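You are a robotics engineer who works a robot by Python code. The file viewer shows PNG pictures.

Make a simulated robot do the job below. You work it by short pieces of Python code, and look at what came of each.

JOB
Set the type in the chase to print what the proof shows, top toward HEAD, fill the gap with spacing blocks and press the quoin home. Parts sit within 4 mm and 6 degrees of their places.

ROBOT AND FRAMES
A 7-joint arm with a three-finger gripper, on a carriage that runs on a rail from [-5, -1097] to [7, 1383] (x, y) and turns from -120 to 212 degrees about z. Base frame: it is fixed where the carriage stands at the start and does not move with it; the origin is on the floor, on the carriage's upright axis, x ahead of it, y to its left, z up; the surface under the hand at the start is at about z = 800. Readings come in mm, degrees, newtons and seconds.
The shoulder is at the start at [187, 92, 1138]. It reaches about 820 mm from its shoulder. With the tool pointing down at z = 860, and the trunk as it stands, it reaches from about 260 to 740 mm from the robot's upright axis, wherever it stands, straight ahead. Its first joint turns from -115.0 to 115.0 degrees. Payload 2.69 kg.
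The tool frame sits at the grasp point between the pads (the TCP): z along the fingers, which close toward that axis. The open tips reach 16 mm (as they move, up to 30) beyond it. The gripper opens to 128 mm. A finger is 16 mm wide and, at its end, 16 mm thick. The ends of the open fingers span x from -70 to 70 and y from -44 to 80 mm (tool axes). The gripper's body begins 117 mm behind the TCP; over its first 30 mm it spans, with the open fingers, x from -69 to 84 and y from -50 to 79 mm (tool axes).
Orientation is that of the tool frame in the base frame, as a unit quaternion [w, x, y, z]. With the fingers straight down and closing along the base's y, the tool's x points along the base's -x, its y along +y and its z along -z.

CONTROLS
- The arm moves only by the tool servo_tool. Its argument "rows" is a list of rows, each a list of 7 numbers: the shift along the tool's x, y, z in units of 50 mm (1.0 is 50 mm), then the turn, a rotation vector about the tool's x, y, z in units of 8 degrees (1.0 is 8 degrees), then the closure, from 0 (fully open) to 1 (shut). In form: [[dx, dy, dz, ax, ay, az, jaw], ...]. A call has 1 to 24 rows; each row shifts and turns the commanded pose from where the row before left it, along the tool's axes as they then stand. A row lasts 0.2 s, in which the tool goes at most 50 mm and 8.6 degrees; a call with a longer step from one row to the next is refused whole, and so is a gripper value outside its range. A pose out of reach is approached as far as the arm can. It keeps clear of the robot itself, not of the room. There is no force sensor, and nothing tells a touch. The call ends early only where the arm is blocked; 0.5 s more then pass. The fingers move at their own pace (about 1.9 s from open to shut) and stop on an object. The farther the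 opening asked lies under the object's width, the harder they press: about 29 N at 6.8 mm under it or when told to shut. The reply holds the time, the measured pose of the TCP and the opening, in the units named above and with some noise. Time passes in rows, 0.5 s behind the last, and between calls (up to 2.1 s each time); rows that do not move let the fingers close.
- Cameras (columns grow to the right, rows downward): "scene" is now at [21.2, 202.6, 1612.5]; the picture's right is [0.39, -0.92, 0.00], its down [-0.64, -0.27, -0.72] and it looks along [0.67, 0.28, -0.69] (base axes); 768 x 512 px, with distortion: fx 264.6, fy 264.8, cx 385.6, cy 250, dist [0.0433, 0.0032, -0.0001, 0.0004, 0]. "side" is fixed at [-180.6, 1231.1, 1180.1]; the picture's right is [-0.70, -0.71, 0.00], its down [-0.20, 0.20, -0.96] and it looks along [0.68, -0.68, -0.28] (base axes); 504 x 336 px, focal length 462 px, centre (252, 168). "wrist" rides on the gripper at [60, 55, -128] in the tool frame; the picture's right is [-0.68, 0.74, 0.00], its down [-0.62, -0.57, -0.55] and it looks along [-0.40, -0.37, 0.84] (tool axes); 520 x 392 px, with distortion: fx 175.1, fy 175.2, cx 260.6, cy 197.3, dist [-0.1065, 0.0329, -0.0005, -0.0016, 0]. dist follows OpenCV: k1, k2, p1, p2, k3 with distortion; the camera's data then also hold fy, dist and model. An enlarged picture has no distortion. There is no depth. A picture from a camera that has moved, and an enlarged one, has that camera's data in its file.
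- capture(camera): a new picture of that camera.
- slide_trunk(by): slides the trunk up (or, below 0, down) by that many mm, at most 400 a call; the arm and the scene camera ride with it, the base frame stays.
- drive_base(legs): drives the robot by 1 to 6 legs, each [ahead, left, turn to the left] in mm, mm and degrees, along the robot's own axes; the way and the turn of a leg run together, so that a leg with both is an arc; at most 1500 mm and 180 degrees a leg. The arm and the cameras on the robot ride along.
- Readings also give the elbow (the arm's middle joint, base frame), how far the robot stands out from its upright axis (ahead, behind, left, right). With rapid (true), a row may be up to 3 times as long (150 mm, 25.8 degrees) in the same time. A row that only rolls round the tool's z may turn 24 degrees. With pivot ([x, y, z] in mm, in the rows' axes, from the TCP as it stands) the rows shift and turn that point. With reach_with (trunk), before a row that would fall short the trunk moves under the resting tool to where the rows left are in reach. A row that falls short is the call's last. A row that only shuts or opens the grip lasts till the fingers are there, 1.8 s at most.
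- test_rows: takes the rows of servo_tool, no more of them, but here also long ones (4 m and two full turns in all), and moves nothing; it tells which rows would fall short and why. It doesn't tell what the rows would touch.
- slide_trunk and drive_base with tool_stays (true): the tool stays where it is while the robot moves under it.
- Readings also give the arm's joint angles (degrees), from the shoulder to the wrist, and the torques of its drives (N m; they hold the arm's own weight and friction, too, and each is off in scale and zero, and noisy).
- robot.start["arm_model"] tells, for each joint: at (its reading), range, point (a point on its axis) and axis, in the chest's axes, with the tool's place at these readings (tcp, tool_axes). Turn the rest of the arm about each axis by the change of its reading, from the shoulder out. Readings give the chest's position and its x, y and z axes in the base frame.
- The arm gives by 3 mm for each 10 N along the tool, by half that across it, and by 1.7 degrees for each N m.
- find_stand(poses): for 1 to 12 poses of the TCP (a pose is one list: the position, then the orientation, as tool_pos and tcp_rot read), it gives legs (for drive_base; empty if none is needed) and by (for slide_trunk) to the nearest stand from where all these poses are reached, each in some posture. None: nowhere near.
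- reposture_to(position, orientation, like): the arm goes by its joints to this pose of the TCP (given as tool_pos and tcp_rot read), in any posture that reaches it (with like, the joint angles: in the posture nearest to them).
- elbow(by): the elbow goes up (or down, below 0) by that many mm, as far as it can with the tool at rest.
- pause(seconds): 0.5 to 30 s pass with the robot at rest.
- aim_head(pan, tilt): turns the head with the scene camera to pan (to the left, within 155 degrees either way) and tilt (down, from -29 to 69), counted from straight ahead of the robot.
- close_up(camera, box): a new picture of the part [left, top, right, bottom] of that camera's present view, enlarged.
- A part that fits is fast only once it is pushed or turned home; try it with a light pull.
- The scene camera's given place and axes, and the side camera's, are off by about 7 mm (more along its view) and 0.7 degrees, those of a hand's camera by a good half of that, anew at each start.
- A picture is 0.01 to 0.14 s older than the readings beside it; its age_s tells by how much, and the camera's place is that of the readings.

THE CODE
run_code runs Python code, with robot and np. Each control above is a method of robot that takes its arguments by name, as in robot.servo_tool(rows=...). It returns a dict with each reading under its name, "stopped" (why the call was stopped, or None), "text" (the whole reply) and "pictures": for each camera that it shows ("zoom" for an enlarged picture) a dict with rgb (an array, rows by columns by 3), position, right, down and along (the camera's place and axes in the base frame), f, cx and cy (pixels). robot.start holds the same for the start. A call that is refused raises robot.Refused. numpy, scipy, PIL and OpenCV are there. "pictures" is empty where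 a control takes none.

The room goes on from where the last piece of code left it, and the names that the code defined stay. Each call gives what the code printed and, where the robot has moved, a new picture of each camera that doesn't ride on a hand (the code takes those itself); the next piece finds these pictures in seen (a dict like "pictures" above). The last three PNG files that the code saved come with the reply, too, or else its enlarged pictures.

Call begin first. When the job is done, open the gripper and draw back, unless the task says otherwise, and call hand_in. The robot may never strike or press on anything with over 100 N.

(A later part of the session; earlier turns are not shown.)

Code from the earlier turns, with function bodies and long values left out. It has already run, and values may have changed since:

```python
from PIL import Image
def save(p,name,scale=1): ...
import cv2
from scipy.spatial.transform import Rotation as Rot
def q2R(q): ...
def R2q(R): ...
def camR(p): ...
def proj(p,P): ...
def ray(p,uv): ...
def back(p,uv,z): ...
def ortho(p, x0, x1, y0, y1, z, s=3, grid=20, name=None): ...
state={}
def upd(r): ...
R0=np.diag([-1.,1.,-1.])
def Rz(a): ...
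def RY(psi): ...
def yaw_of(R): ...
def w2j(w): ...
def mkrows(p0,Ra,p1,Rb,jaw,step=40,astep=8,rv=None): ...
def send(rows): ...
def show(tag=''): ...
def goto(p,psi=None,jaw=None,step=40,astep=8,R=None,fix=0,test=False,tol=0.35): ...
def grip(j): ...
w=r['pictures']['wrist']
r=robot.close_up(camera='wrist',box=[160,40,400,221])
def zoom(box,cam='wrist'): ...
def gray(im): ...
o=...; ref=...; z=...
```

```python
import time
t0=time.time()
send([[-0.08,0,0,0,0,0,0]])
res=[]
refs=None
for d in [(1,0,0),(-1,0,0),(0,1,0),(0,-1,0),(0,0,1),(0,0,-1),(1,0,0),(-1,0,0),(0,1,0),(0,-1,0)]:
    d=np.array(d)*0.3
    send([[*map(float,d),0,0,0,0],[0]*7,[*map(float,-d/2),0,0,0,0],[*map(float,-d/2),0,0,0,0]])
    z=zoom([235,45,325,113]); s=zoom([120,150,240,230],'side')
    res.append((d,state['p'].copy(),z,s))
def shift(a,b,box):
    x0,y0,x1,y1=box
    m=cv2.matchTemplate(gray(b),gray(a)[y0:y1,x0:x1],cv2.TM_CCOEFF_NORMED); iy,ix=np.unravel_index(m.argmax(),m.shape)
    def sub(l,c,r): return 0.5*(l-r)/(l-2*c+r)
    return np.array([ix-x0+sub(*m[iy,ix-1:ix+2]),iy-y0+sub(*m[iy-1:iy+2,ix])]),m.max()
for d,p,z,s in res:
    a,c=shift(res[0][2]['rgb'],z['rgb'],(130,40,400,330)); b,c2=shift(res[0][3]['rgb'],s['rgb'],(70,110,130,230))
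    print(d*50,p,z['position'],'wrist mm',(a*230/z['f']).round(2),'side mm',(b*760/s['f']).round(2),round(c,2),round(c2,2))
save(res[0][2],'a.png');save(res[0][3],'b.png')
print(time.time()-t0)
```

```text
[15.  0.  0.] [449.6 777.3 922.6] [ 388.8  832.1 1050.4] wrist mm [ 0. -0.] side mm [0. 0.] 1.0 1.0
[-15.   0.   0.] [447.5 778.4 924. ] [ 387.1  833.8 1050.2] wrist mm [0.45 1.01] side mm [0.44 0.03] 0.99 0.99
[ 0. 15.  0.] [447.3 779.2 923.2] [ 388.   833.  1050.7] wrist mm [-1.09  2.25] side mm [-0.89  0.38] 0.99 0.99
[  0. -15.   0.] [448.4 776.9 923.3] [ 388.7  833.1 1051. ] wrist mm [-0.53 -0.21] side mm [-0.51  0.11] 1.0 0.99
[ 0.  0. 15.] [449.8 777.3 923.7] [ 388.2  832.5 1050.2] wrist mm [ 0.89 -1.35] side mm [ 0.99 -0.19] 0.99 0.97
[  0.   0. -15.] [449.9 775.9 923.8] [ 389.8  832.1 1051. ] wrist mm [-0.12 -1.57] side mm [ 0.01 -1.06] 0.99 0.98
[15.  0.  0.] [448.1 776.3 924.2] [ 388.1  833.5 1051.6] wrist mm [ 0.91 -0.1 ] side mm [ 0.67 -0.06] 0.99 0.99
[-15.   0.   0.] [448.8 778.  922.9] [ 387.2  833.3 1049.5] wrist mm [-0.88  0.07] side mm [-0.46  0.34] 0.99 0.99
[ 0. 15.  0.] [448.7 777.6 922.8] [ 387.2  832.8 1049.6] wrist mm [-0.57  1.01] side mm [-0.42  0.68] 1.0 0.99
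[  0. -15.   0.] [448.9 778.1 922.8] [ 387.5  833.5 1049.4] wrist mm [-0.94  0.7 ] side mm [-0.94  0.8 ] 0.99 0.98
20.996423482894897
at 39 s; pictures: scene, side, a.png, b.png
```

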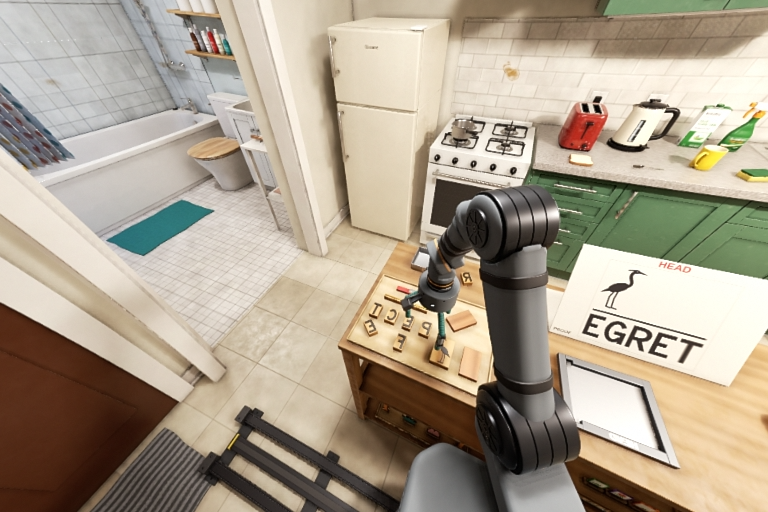

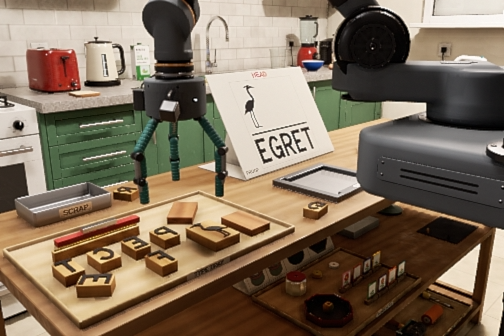

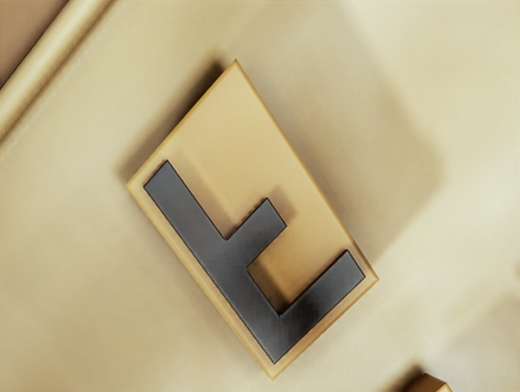

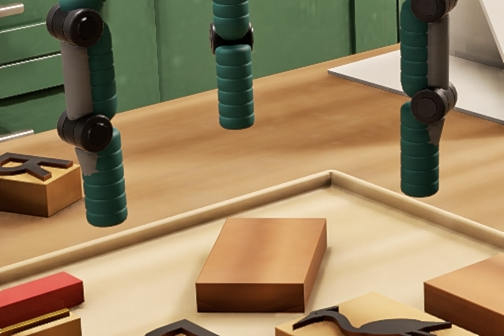

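```python
cmd={'p':np.mean([x[1] for x in res],0),'R':q2R(state['r']['tcp_rot'])}
def send(rows):
    for i in range(0,len(rows),24):
        ch=rows[i:i+24]
        r=upd(robot.servo_tool(rows=ch))
        for row in ch:
            cmd['p']=cmd['p']+cmd['R']@np.array(row[:3])*50
            cmd['R']=cmd['R']@Rot.from_rotvec(np.array(row[3:6])*8,degrees=True).as_matrix()
        if r['stopped']:
            print('STOPPED',r['stopped'],'cmd',cmd['p'].round(1),'meas',state['p']); resync(); return r
    return r
def resync(): cmd['p']=state['p'].copy(); cmd['R']=state['R'].copy()
def show(tag=''):
    R=state['R']; r=state['r']
    print(tag,'p',state['p'],'err',(state['p']-cmd['p']).round(1),'yaw %.1f tilt %.1f'%(yaw_of(R),np.degrees(np.arccos(min(1,-R[2,2])))),'w',state['w'],'J',r['joint angles'])
cmd['psi']=yaw_of(cmd['R'])
def goto(p,psi=None,jaw=None,step=40,astep=8,test=False):
    # psi is an unwrapped heading
    if jaw is not None and not test: state['jaw']=jaw
    if psi is None: psi=cmd['psi']
    p=np.asarray(p,float); p0=cmd['p'].copy(); Rc=cmd['R'].copy(); s0=cmd['psi']
    if test: step=150; astep=25
    n=max(1,int(np.ceil(max(np.linalg.norm(p-p0)/step,abs(psi-s0)/astep))))
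    E=Rot.from_matrix(RY(s0).T@Rc).as_rotvec()
    n=max(n,int(np.ceil((np.degrees(np.linalg.norm(E))+abs(psi-s0))/astep)))
    rows=[]
    for i in range(1,n+1):
        Rn=RY(s0+(psi-s0)*i/n)@Rot.from_rotvec(E*(1-i/n)).as_matrix()
        rows.append([*map(float,Rc.T@(p-p0)/n/50),*map(float,Rot.from_matrix(Rc.T@Rn).as_rotvec(degrees=True)/8),float(state['jaw'])]); Rc=Rn
    if test: print(robot.test_rows(rows=rows)['text']); return
    r=send(rows)
    cmd['psi']=psi+((yaw_of(cmd['R'])-psi+180)%360-180)
    return r
def view(box=(130,10,390,304),k=4,cam='wrist'):
    # mosaic of enlarged tiles -> one pinhole picture
    tw,th=520/k*0.92,392/k*0.92
    nx=int(np.ceil((box[2]-box[0])/tw)); ny=int(np.ceil((box[3]-box[1])/th)); T=[]
    for j in range(ny):
        for i in range(nx):
            cx=box[0]+(i+.5)*(box[2]-box[0])/nx; cy=box[1]+(j+.5)*(box[3]-box[1])/ny
            T.append(zoom([max(0,cx-260/k),max(0,cy-196/k),min(520,cx+260/k),min(392,cy+196/k)]))
    f=175.1*k
    x0=min(-t['cx']/t['f'] for t in T); x1=max((520-t['cx'])/t['f'] for t in T)
    y0=min(-t['cy']/t['f'] for t in T); y1=max((392-t['cy'])/t['f'] for t in T)
    W,H=int((x1-x0)*f),int((y1-y0)*f)
    X,Y=np.meshgrid((np.arange(W)+.5)/f+x0,(np.arange(H)+.5)/f+y0)
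    acc=np.zeros((H,W,3),np.float32); ws=np.zeros((H,W),np.float32)
    for t in T:
        u=(X*t['f']+t['cx']-.5).astype(np.float32); v=(Y*t['f']+t['cy']-.5).astype(np.float32)
        wt=np.clip(np.minimum(np.minimum(u,519-u),np.minimum(v,391-v)),0,30)
        acc+=cv2.remap(t['rgb'],u,v,cv2.INTER_CUBIC).astype(np.float32)*wt[...,None]; ws+=wt
    o={kk:np.mean([t[kk] for t in T],0) for kk in('position','right','down','along')}
    o.update(rgb=(acc/np.maximum(ws,1e-3)[...,None]).clip(0,255).astype(np.uint8),f=f,cx=-x0*f,cy=-y0*f,
             tp=state['p'].copy(),tR=state['R'].copy(),cp=cmd['p'].copy(),cR=cmd['R'].copy(),w=state['w'],psi=cmd['psi'])
    return o
goto([480,800,930],-135,test=True); goto([480,800,930],180,test=True)
V=[]
t0=time.time()
for psi in [0,-45,-90,-135]:
    goto([480,800,930],psi); show(psi); V.append(view())
print(time.time()-t0)
save(V[0],'a.png');save(V[2],'b.png')
```

```text
every row is in reach
every row is in reach
0 p [480.6 801.  928.4] err [ 0.6  1.  -1.6] yaw 0.2 tilt 0.3 w 128.0 J [-25.8, -9.9, 32.1, 113.8, -9.9, 39.3, 25.5]
-45 p [479.4 801.8 930.1] err [-0.6  1.8  0.1] yaw -45.2 tilt 0.2 w 128.0 J [-31.8, -1.1, 31.7, 114.5, -9.7, 38.9, 68.1]
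-90 p [480.8 800.3 929.5] err [ 0.8  0.3 -0.5] yaw -90.2 tilt 0.4 w 128.0 J [-38.0, 8.1, 31.9, 114.1, -9.5, 39.1, 109.8]
-135 p [480.3 800.5 929.8] err [ 0.3  0.5 -0.2] yaw -135.1 tilt 0.5 w 128.0 J [-44.5, 17.4, 32.5, 112.7, -9.7, 40.3, 151.4]
41.472577810287476
at 44 s; pictures: scene, side, a.png, b.png
```

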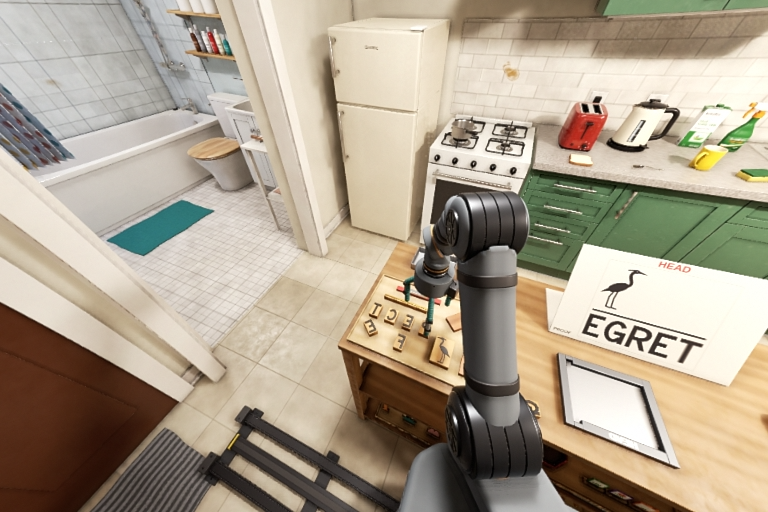

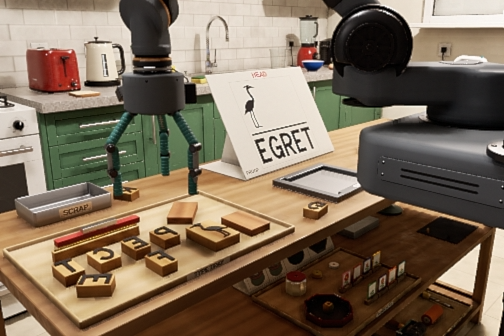

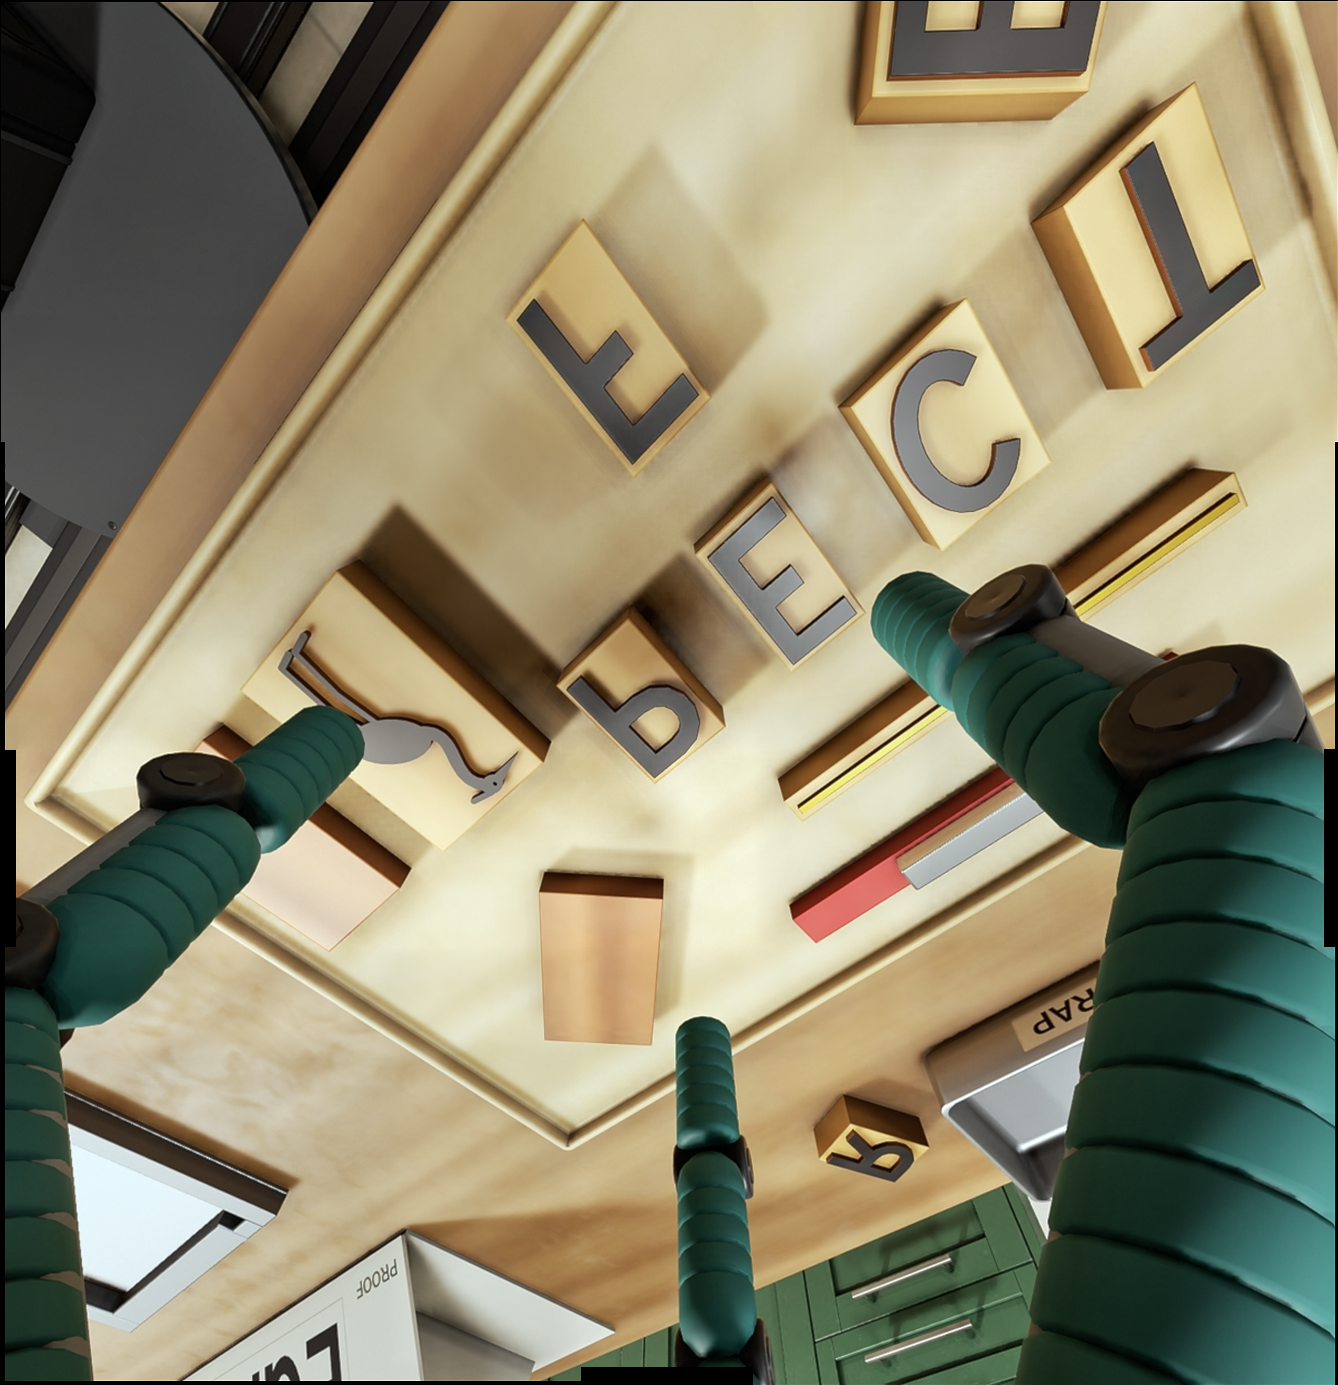

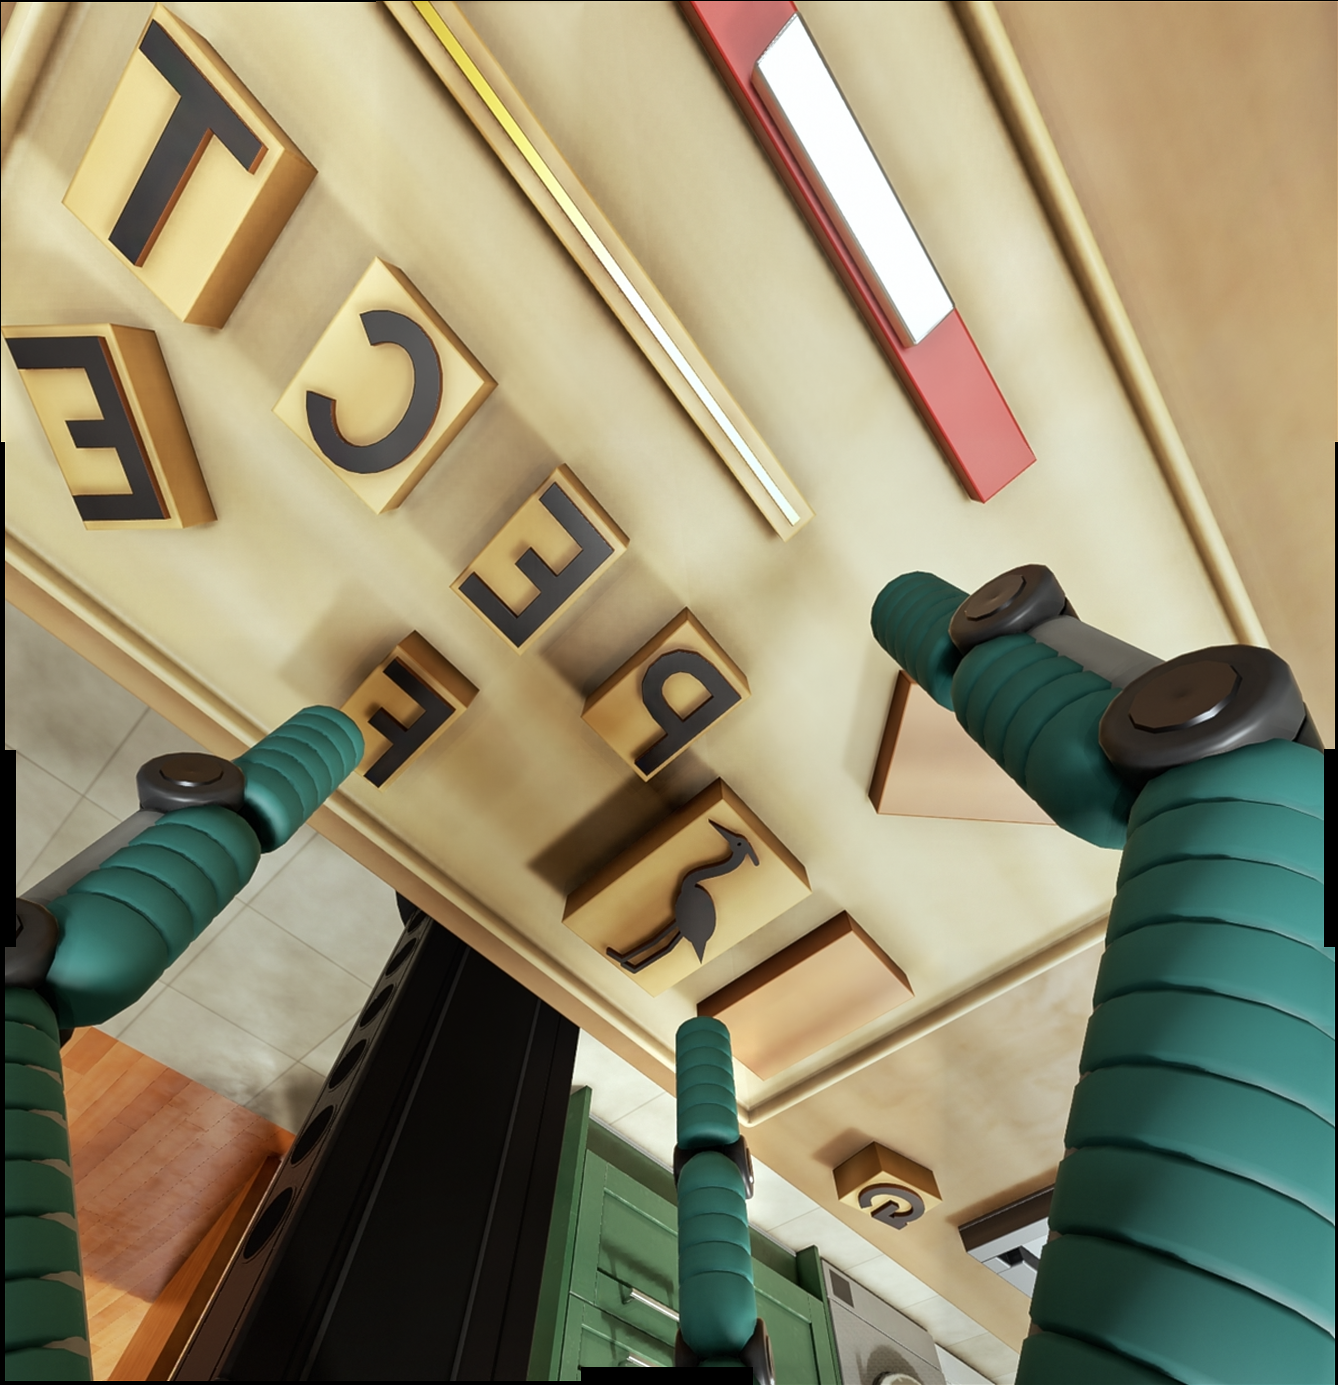

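```python
for p,psi in [([480,800,930],45),([480,800,930],90),([480,800,930],135),([480,800,930],180),([480,880,890],90),([470,700,890],0),([560,800,980],0)]:
    goto(p,psi); show(psi); V.append(view())
save(V[5],'a.png');save(V[7],'b.png')
```

```text
45 p [480.8 800.4 929.1] err [ 0.8  0.4 -0.9] yaw 45.3 tilt 0.4 w 128.0 J [-20.3, -17.9, 32.5, 112.9, -10.4, 39.7, -16.9]
90 p [480.7 800.5 929.7] err [ 0.7  0.5 -0.3] yaw 90.5 tilt 0.6 w 128.0 J [-14.8, -25.6, 33.0, 111.6, -10.2, 40.5, -60.6]
135 p [481.4 802.1 929.5] err [ 1.4  2.1 -0.5] yaw 135.6 tilt 0.1 w 128.0 J [-10.2, -32.0, 34.2, 109.1, -10.8, 42.4, -104.2]
180 p [479.5 801.  930.1] err [-0.5  1.   0.1] yaw -179.3 tilt 0.2 w 128.0 J [-6.2, -37.5, 35.0, 107.3, -11.1, 43.7, -148.2]
90 p [479.5 880.9 891.1] err [-0.5  0.9  1.1] yaw 89.9 tilt 0.2 w 128.0 J [-21.3, -25.6, 45.6, 96.7, -11.5, 43.9, -54.0]
0 p [471.2 702.4 890. ] err [1.2 2.4 0. ] yaw 0.1 tilt 0.7 w 128.0 J [-13.4, -13.3, 32.5, 129.8, -3.2, 20.0, 20.0]
0 p [561.6 801.2 981.1] err [1.6 1.2 1.1] yaw 0.5 tilt 0.5 w 128.0 J [-20.2, -10.8, 37.4, 87.5, -17.0, 64.6, 13.0]
at 61 s; pictures: scene, side, a.png, b.png
```

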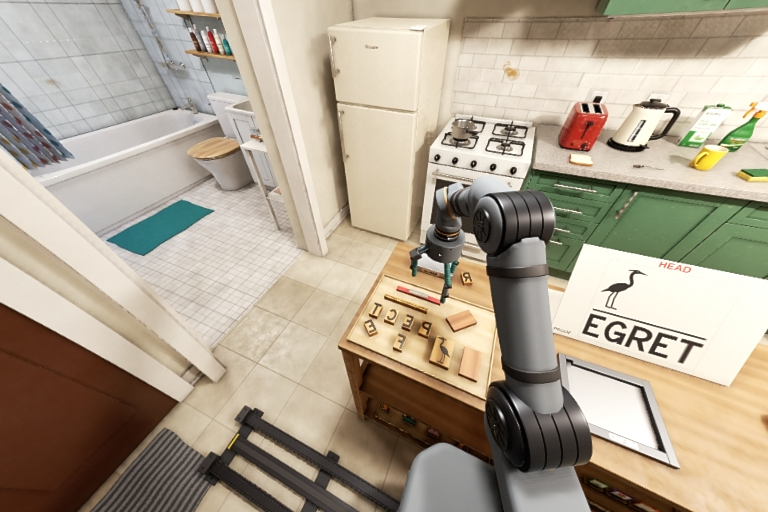

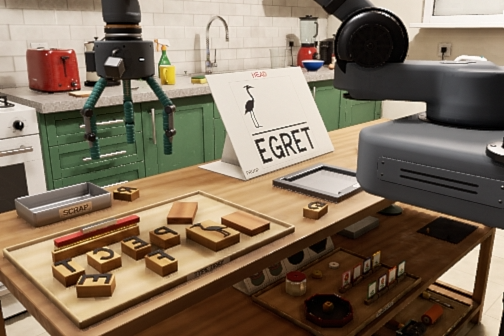

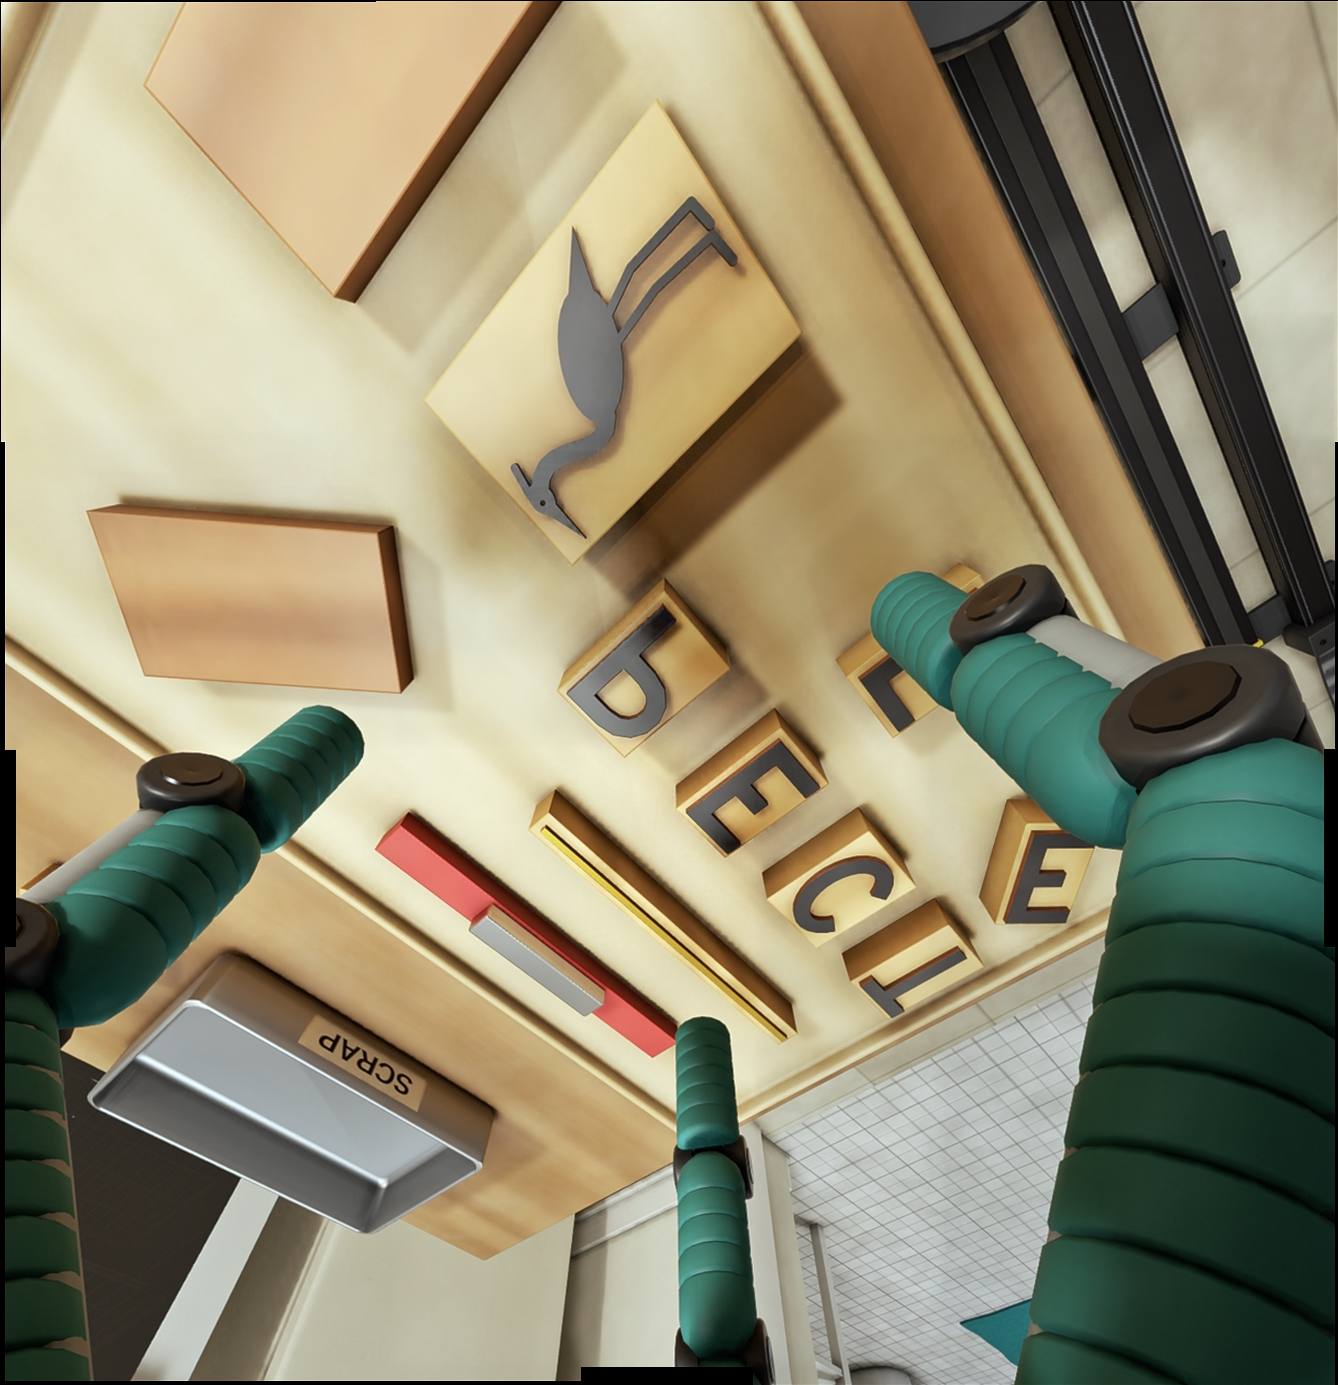

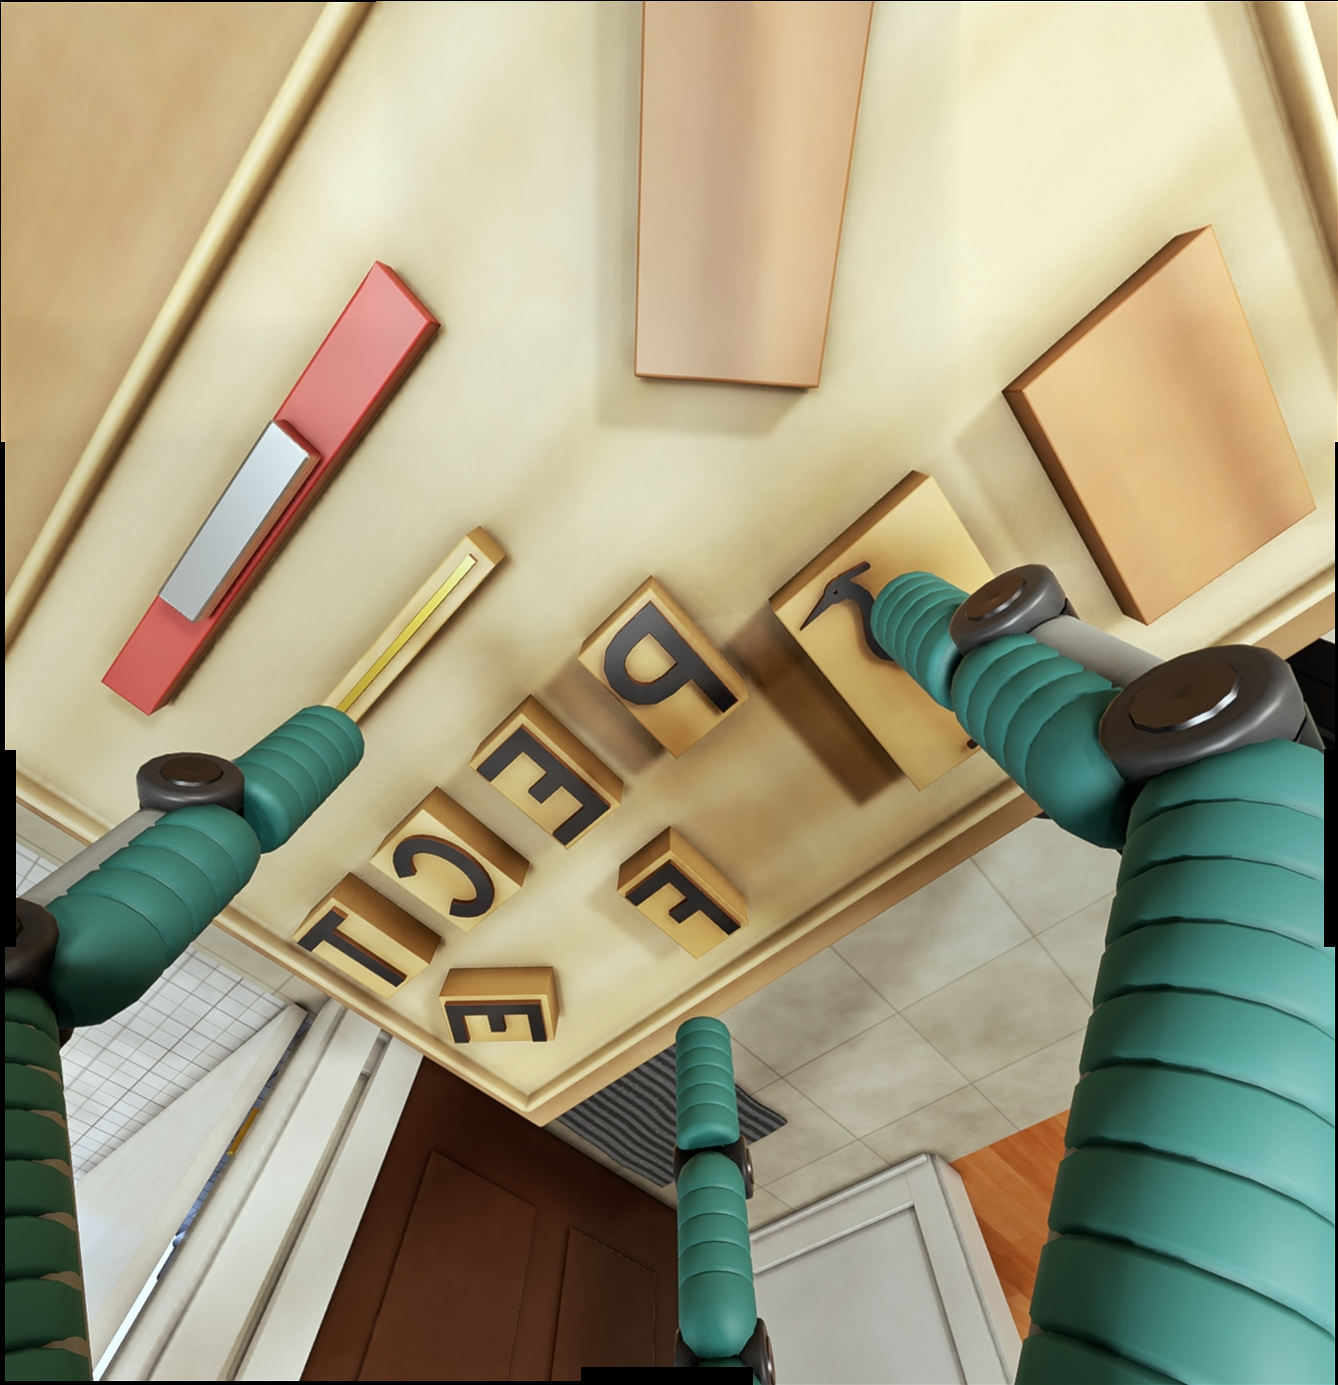

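```python
VC=[]
for p,psi in [([450,560,930],0),([470,300,920],0),([480,300,920],90),([460,290,920],-90),([460,290,920],170)]:
    goto(p,psi); show(psi); VC.append(view())
save(VC[1],'a.png');save(VC[2],'b.png');save(VC[4],'c.png')
```

```text
0 p [448.6 559.7 931.9] err [-1.4 -0.3  1.9] yaw 0.5 tilt 0.7 w 128.0 J [2.3, -10.1, 18.1, 142.9, -3.3, 21.7, 0.1]
0 p [473.6 302.1 918.8] err [ 3.6  2.1 -1.2] yaw 0.1 tilt 0.5 w 128.0 J [32.0, -3.5, 30.0, 122.2, -7.2, 32.5, -37.5]
90 p [482.6 300.2 918.3] err [ 2.6  0.2 -1.7] yaw 90.4 tilt 0.5 w 128.0 J [43.0, -20.6, 32.3, 117.7, -8.2, 35.1, -122.1]
-90 p [462.6 291.2 918.5] err [ 2.6  1.2 -1.5] yaw -90.2 tilt 0.4 w 128.0 J [19.5, 17.8, 30.2, 122.1, -7.4, 32.2, 44.3]
170 p [462.3 291.4 918.3] err [ 2.3  1.4 -1.7] yaw 147.4 tilt 0.3 w 128.0 J [78.7, -65.4, 38.9, 103.5, -11.2, 43.5, -171.7]
at 80 s; pictures: scene, side, a.png, b.png, c.png
```

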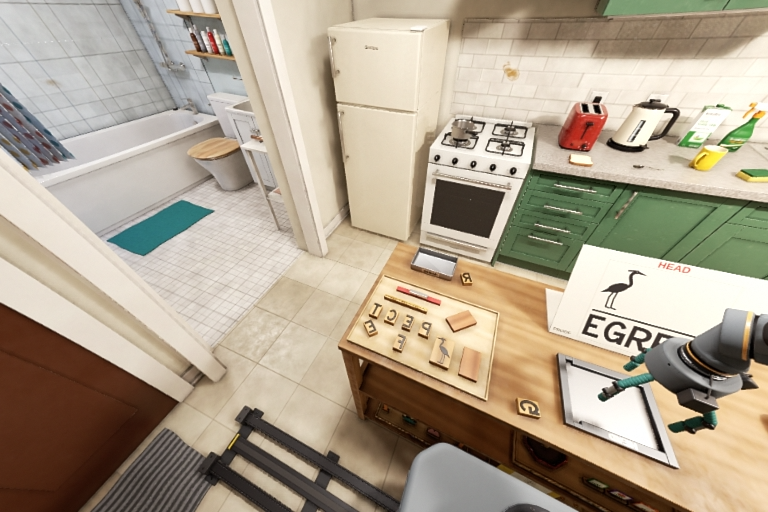

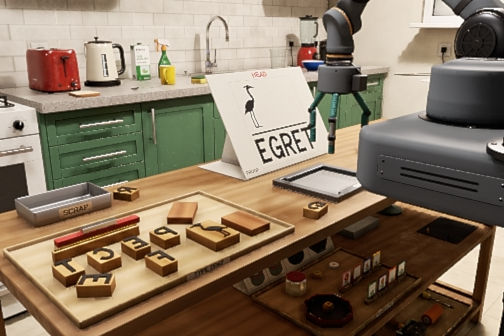

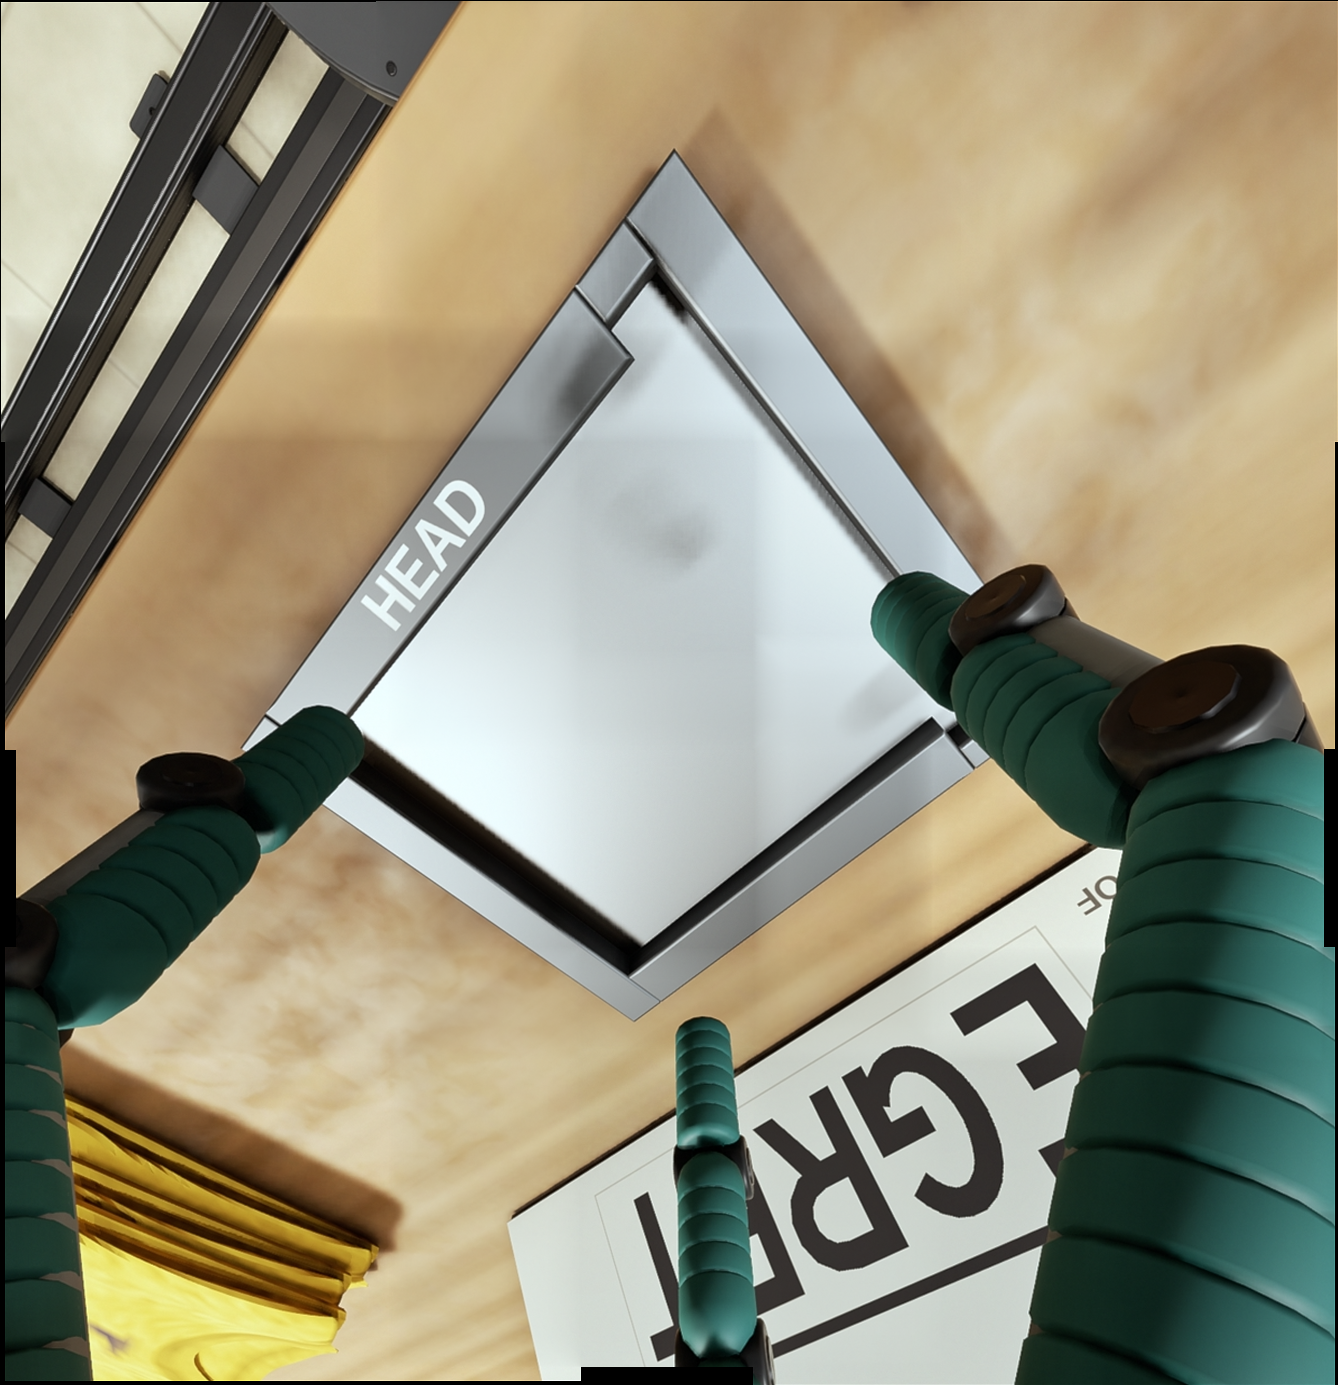

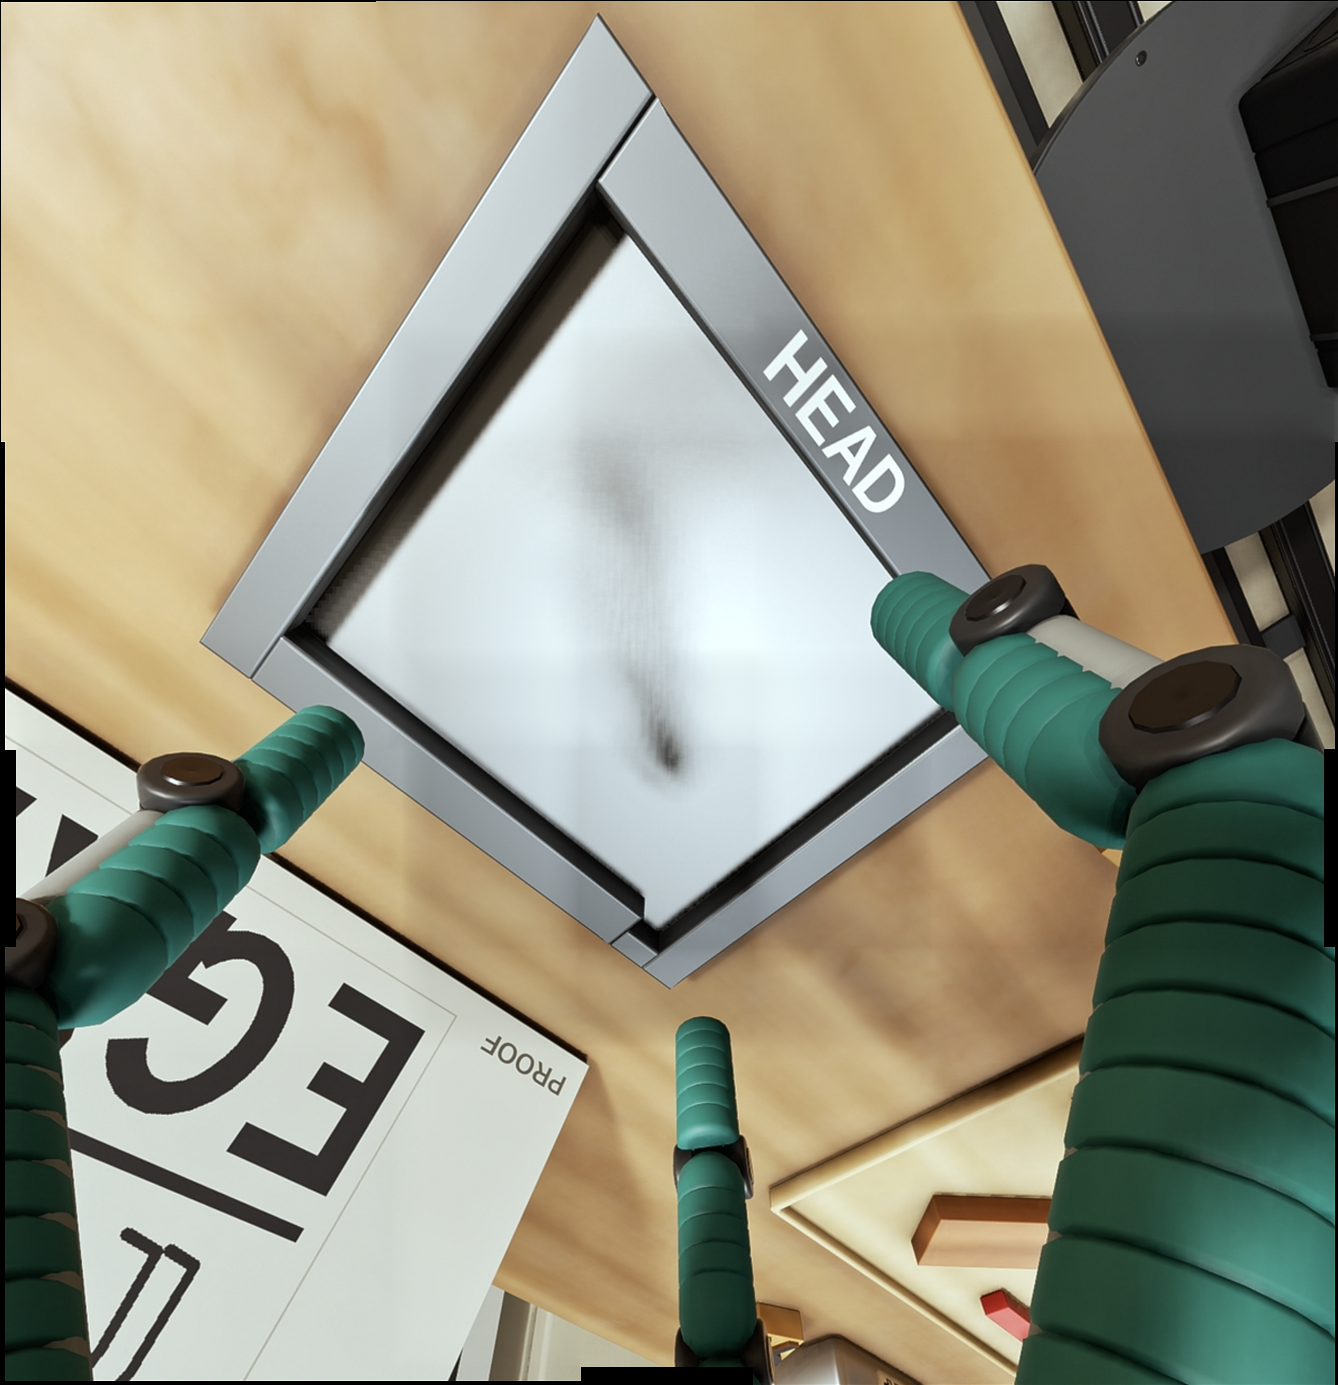

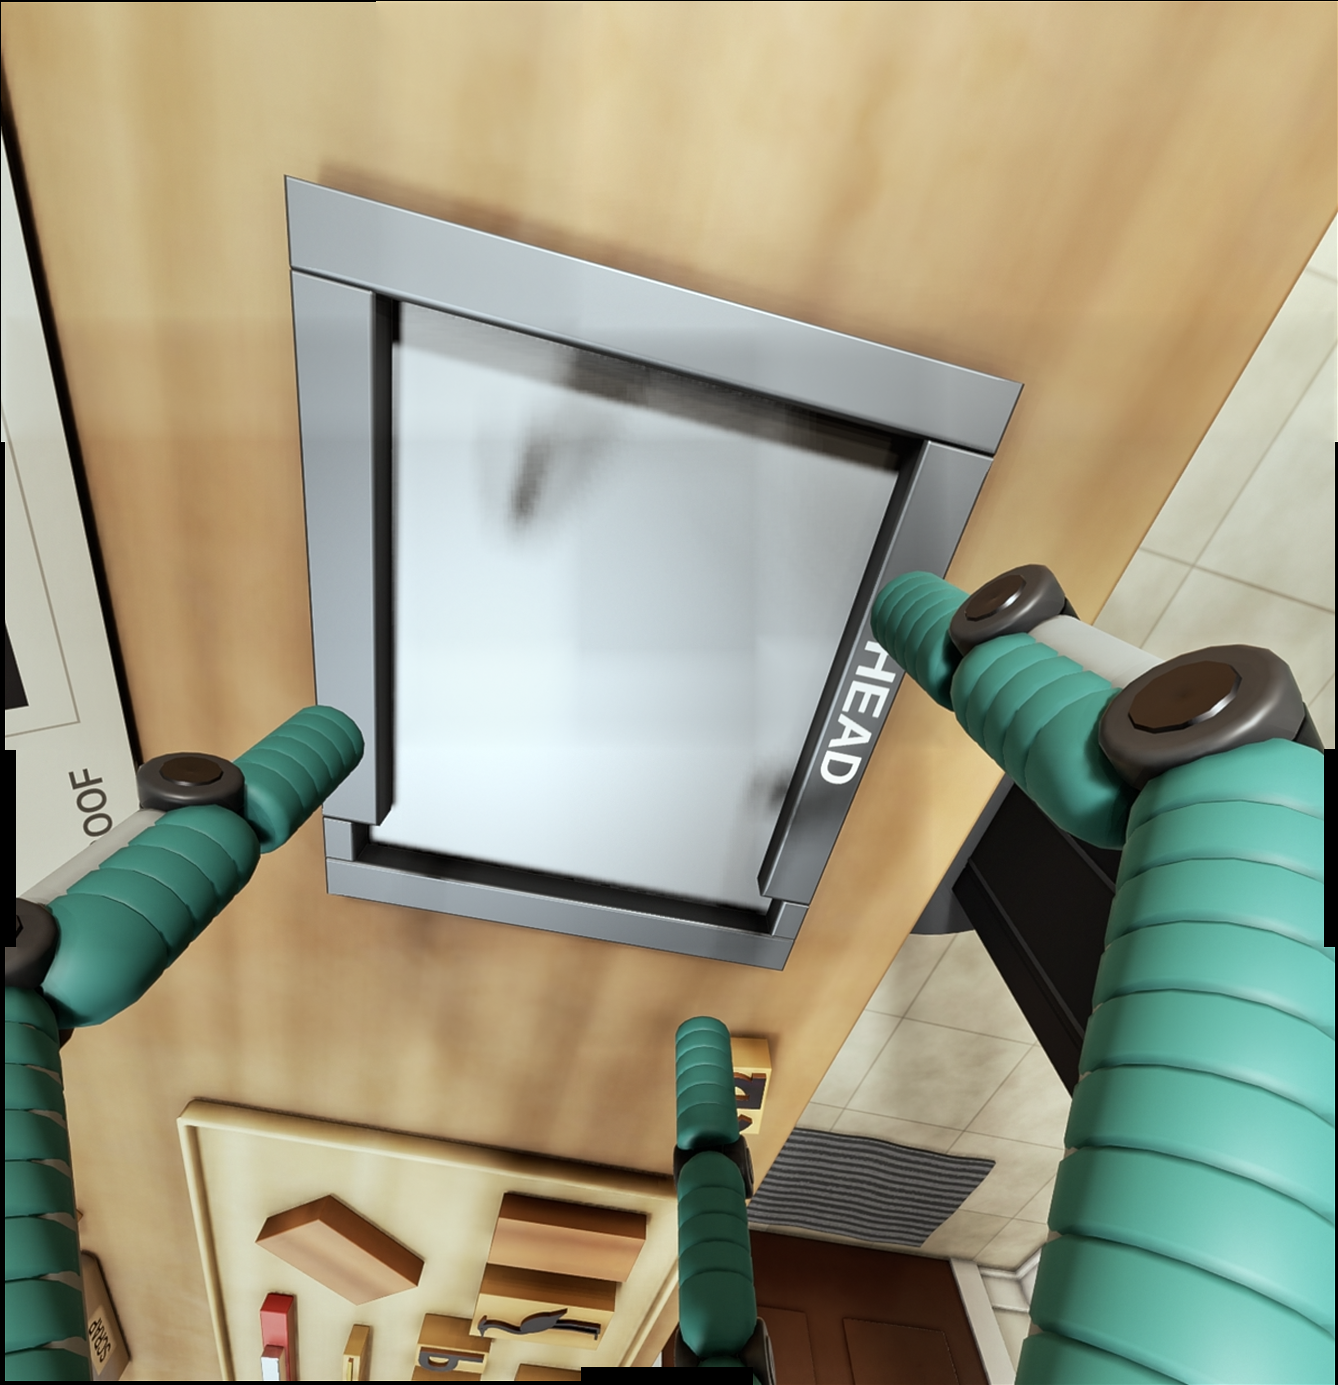

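```python
print(state['r']['text']); print(state['r']['stopped'])
cmd['R']=RY(147.3); cmd['psi']=147.3
goto([460,290,930],60); show(); print(state['r']['text'])
```

```text
t: 79.7
tool_pos: [462.3, 291.4, 918.3]
tcp_rot: [-0.001, 0.96, -0.281, 0.002]
gripper_width: 128.0
joint angles: [78.7, -65.4, 38.9, 103.5, -11.2, 43.5, -171.7]
joint torques: [0.23, 0.07, -20.44, -3.5, 0.12, -0.16, -0.07]
elbow: [295.7, 326.9, 1363.0]
out of reach, approached as far as the arm can: row 7 (row 7: joint 7 at its end (1 is at the shoulder); short by 0.0 mm and 7.0 degrees)
joints allow a turn about the tool's z of: [340.0, 0.0]
trunk travel left (down, up): [-775.0, 215.0]
robot x, y, heading: [1.6, 525.0, 0.5]
stands out: [547.0, 219.0, 1065.0, 1837.0]
chest position: [1.8, 530.3, 1159.7]
chest axes: [[1.0, 0.0056, 0.0004], [-0.0056, 1.0, 0.0002], [-0.0004, -0.0002, 1.0]]
head pan, tilt: [22.6, 43.9]
None
 p [462.2 290.8 928.1] err [ 2.2  0.8 -1.9] yaw 60.0 tilt 0.4 w 128.0 J [75.9, -61.9, 36.5, 104.9, -11.3, 45.1, -85.8]
t: 82.7
tool_pos: [462.2, 290.8, 928.1]
tcp_rot: [0.001, -0.5, 0.866, 0.003]
gripper_width: 128.0
joint angles: [75.9, -61.9, 36.5, 104.9, -11.3, 45.1, -85.8]
joint torques: [0.03, -0.2, -19.92, -3.93, 0.05, 0.04, -0.05]
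elbow: [293.8, 331.2, 1367.2]
joints allow a turn about the tool's z of: [260.0, -80.0]
trunk travel left (down, up): [-775.0, 215.0]
robot x, y, heading: [1.6, 525.0, 0.5]
stands out: [539.0, 219.0, 1065.0, 1837.0]
chest position: [2.4, 529.3, 1157.5]
chest axes: [[1.0, 0.0056, -0.0001], [-0.0056, 1.0, 0.0], [0.0001, 0.0, 1.0]]
head pan, tilt: [22.6, 43.9]
at 83 s; pictures: scene, side
```

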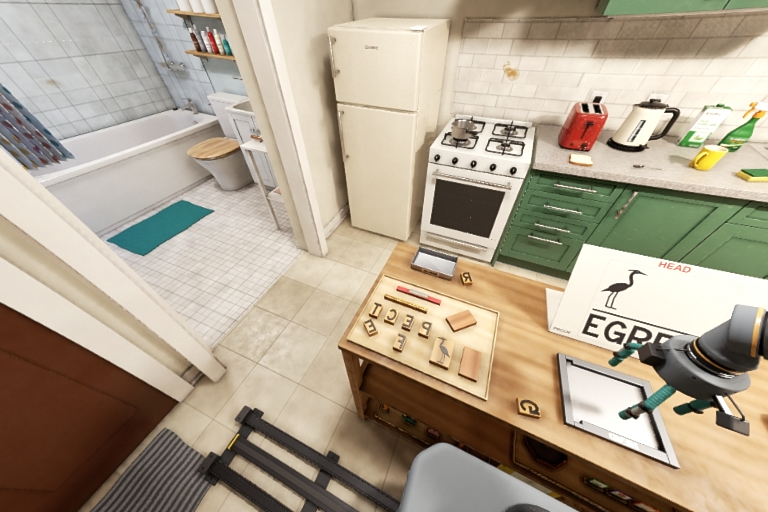

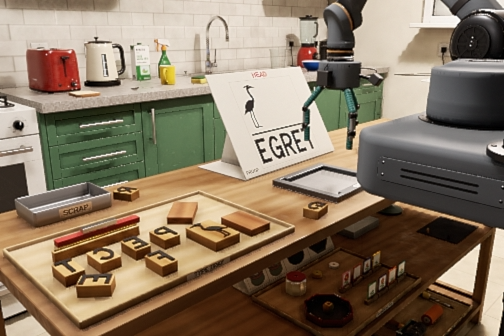

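```python
def send(rows):
    for i in range(0,len(rows),24):
        ch=rows[i:i+24]
        r=upd(robot.servo_tool(rows=ch))
        for row in ch:
            cmd['p']=cmd['p']+cmd['R']@np.array(row[:3])*50
            cmd['R']=cmd['R']@Rot.from_rotvec(np.array(row[3:6])*8,degrees=True).as_matrix()
        if r['stopped'] or 'out of reach' in r['text']:
            print('STOPPED',r['stopped'],'cmd',cmd['p'].round(1),'meas',state['p']); print(r['text']); resync()
            cmd['psi']=cmd['psi']+((yaw_of(cmd['R'])-cmd['psi']+180)%360-180)
            raise RuntimeError('move ended early')
    return r
from scipy.optimize import least_squares
from scipy.sparse import lil_matrix
# nominal mount from data
ALL=V+VC
Ms=[v['tR'].T@camR(v).T for v in ALL]; ts=[v['tR'].T@(v['position']-v['tp']) for v in ALL]
Rm0=Rot.from_matrix(Ms).mean().as_matrix(); tm0=np.mean(ts,0)
print(tm0,np.std(ts,0),Rm0.T.round(4), np.std([Rot.from_matrix(Rm0.T@M).as_rotvec(degrees=True) for M in Ms],0))
# finger mask for open gripper in mosaics
def fmask(v):
    hsv=cv2.cvtColor(v['rgb'],cv2.COLOR_RGB2HSV); m=((hsv[...,0]>70)&(hsv[...,0]<100)&(hsv[...,1]>80))
    return m
FM=np.mean([fmask(v) for v in V],0)>0.7
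FM=cv2.dilate(cv2.morphologyEx(FM.astype(np.uint8),cv2.MORPH_CLOSE,np.ones((91,91),np.uint8)),np.ones((41,41),np.uint8))
for c,rr in [((190,780),70),((1010,605),75),((1200,715),120),((80,870),70),((1100,660),60)]: cv2.circle(FM,c,rr,1,-1)
S=3; X0,X1,Y0,Y1=370,650,590,1010; ZO=824
O=[];OM=[]
for v in V:
    O.append(ortho(v,X0,X1,Y0,Y1,ZO,s=S)); m=dict(v); m['rgb']=((1-FM)*255).astype(np.uint8); OM.append(ortho(m,X0,X1,Y0,Y1,ZO,s=S)>200)
Image.fromarray(np.vstack([np.hstack([O[0],O[2]]),np.hstack([O[5],O[7]])])).resize((1680,1120)).save('a.png')
```

```text
[  59.62454975   54.71953082 -127.97232464] [1.00249831 1.33355237 0.51650245] [[-6.762e-01  7.368e-01  1.000e-04]
 [-6.162e-01 -5.655e-01 -5.482e-01]
 [-4.038e-01 -3.707e-01  8.363e-01]] [0.08012443 0.07637655 0.05593456]
at 83 s; pictures: a.png
```

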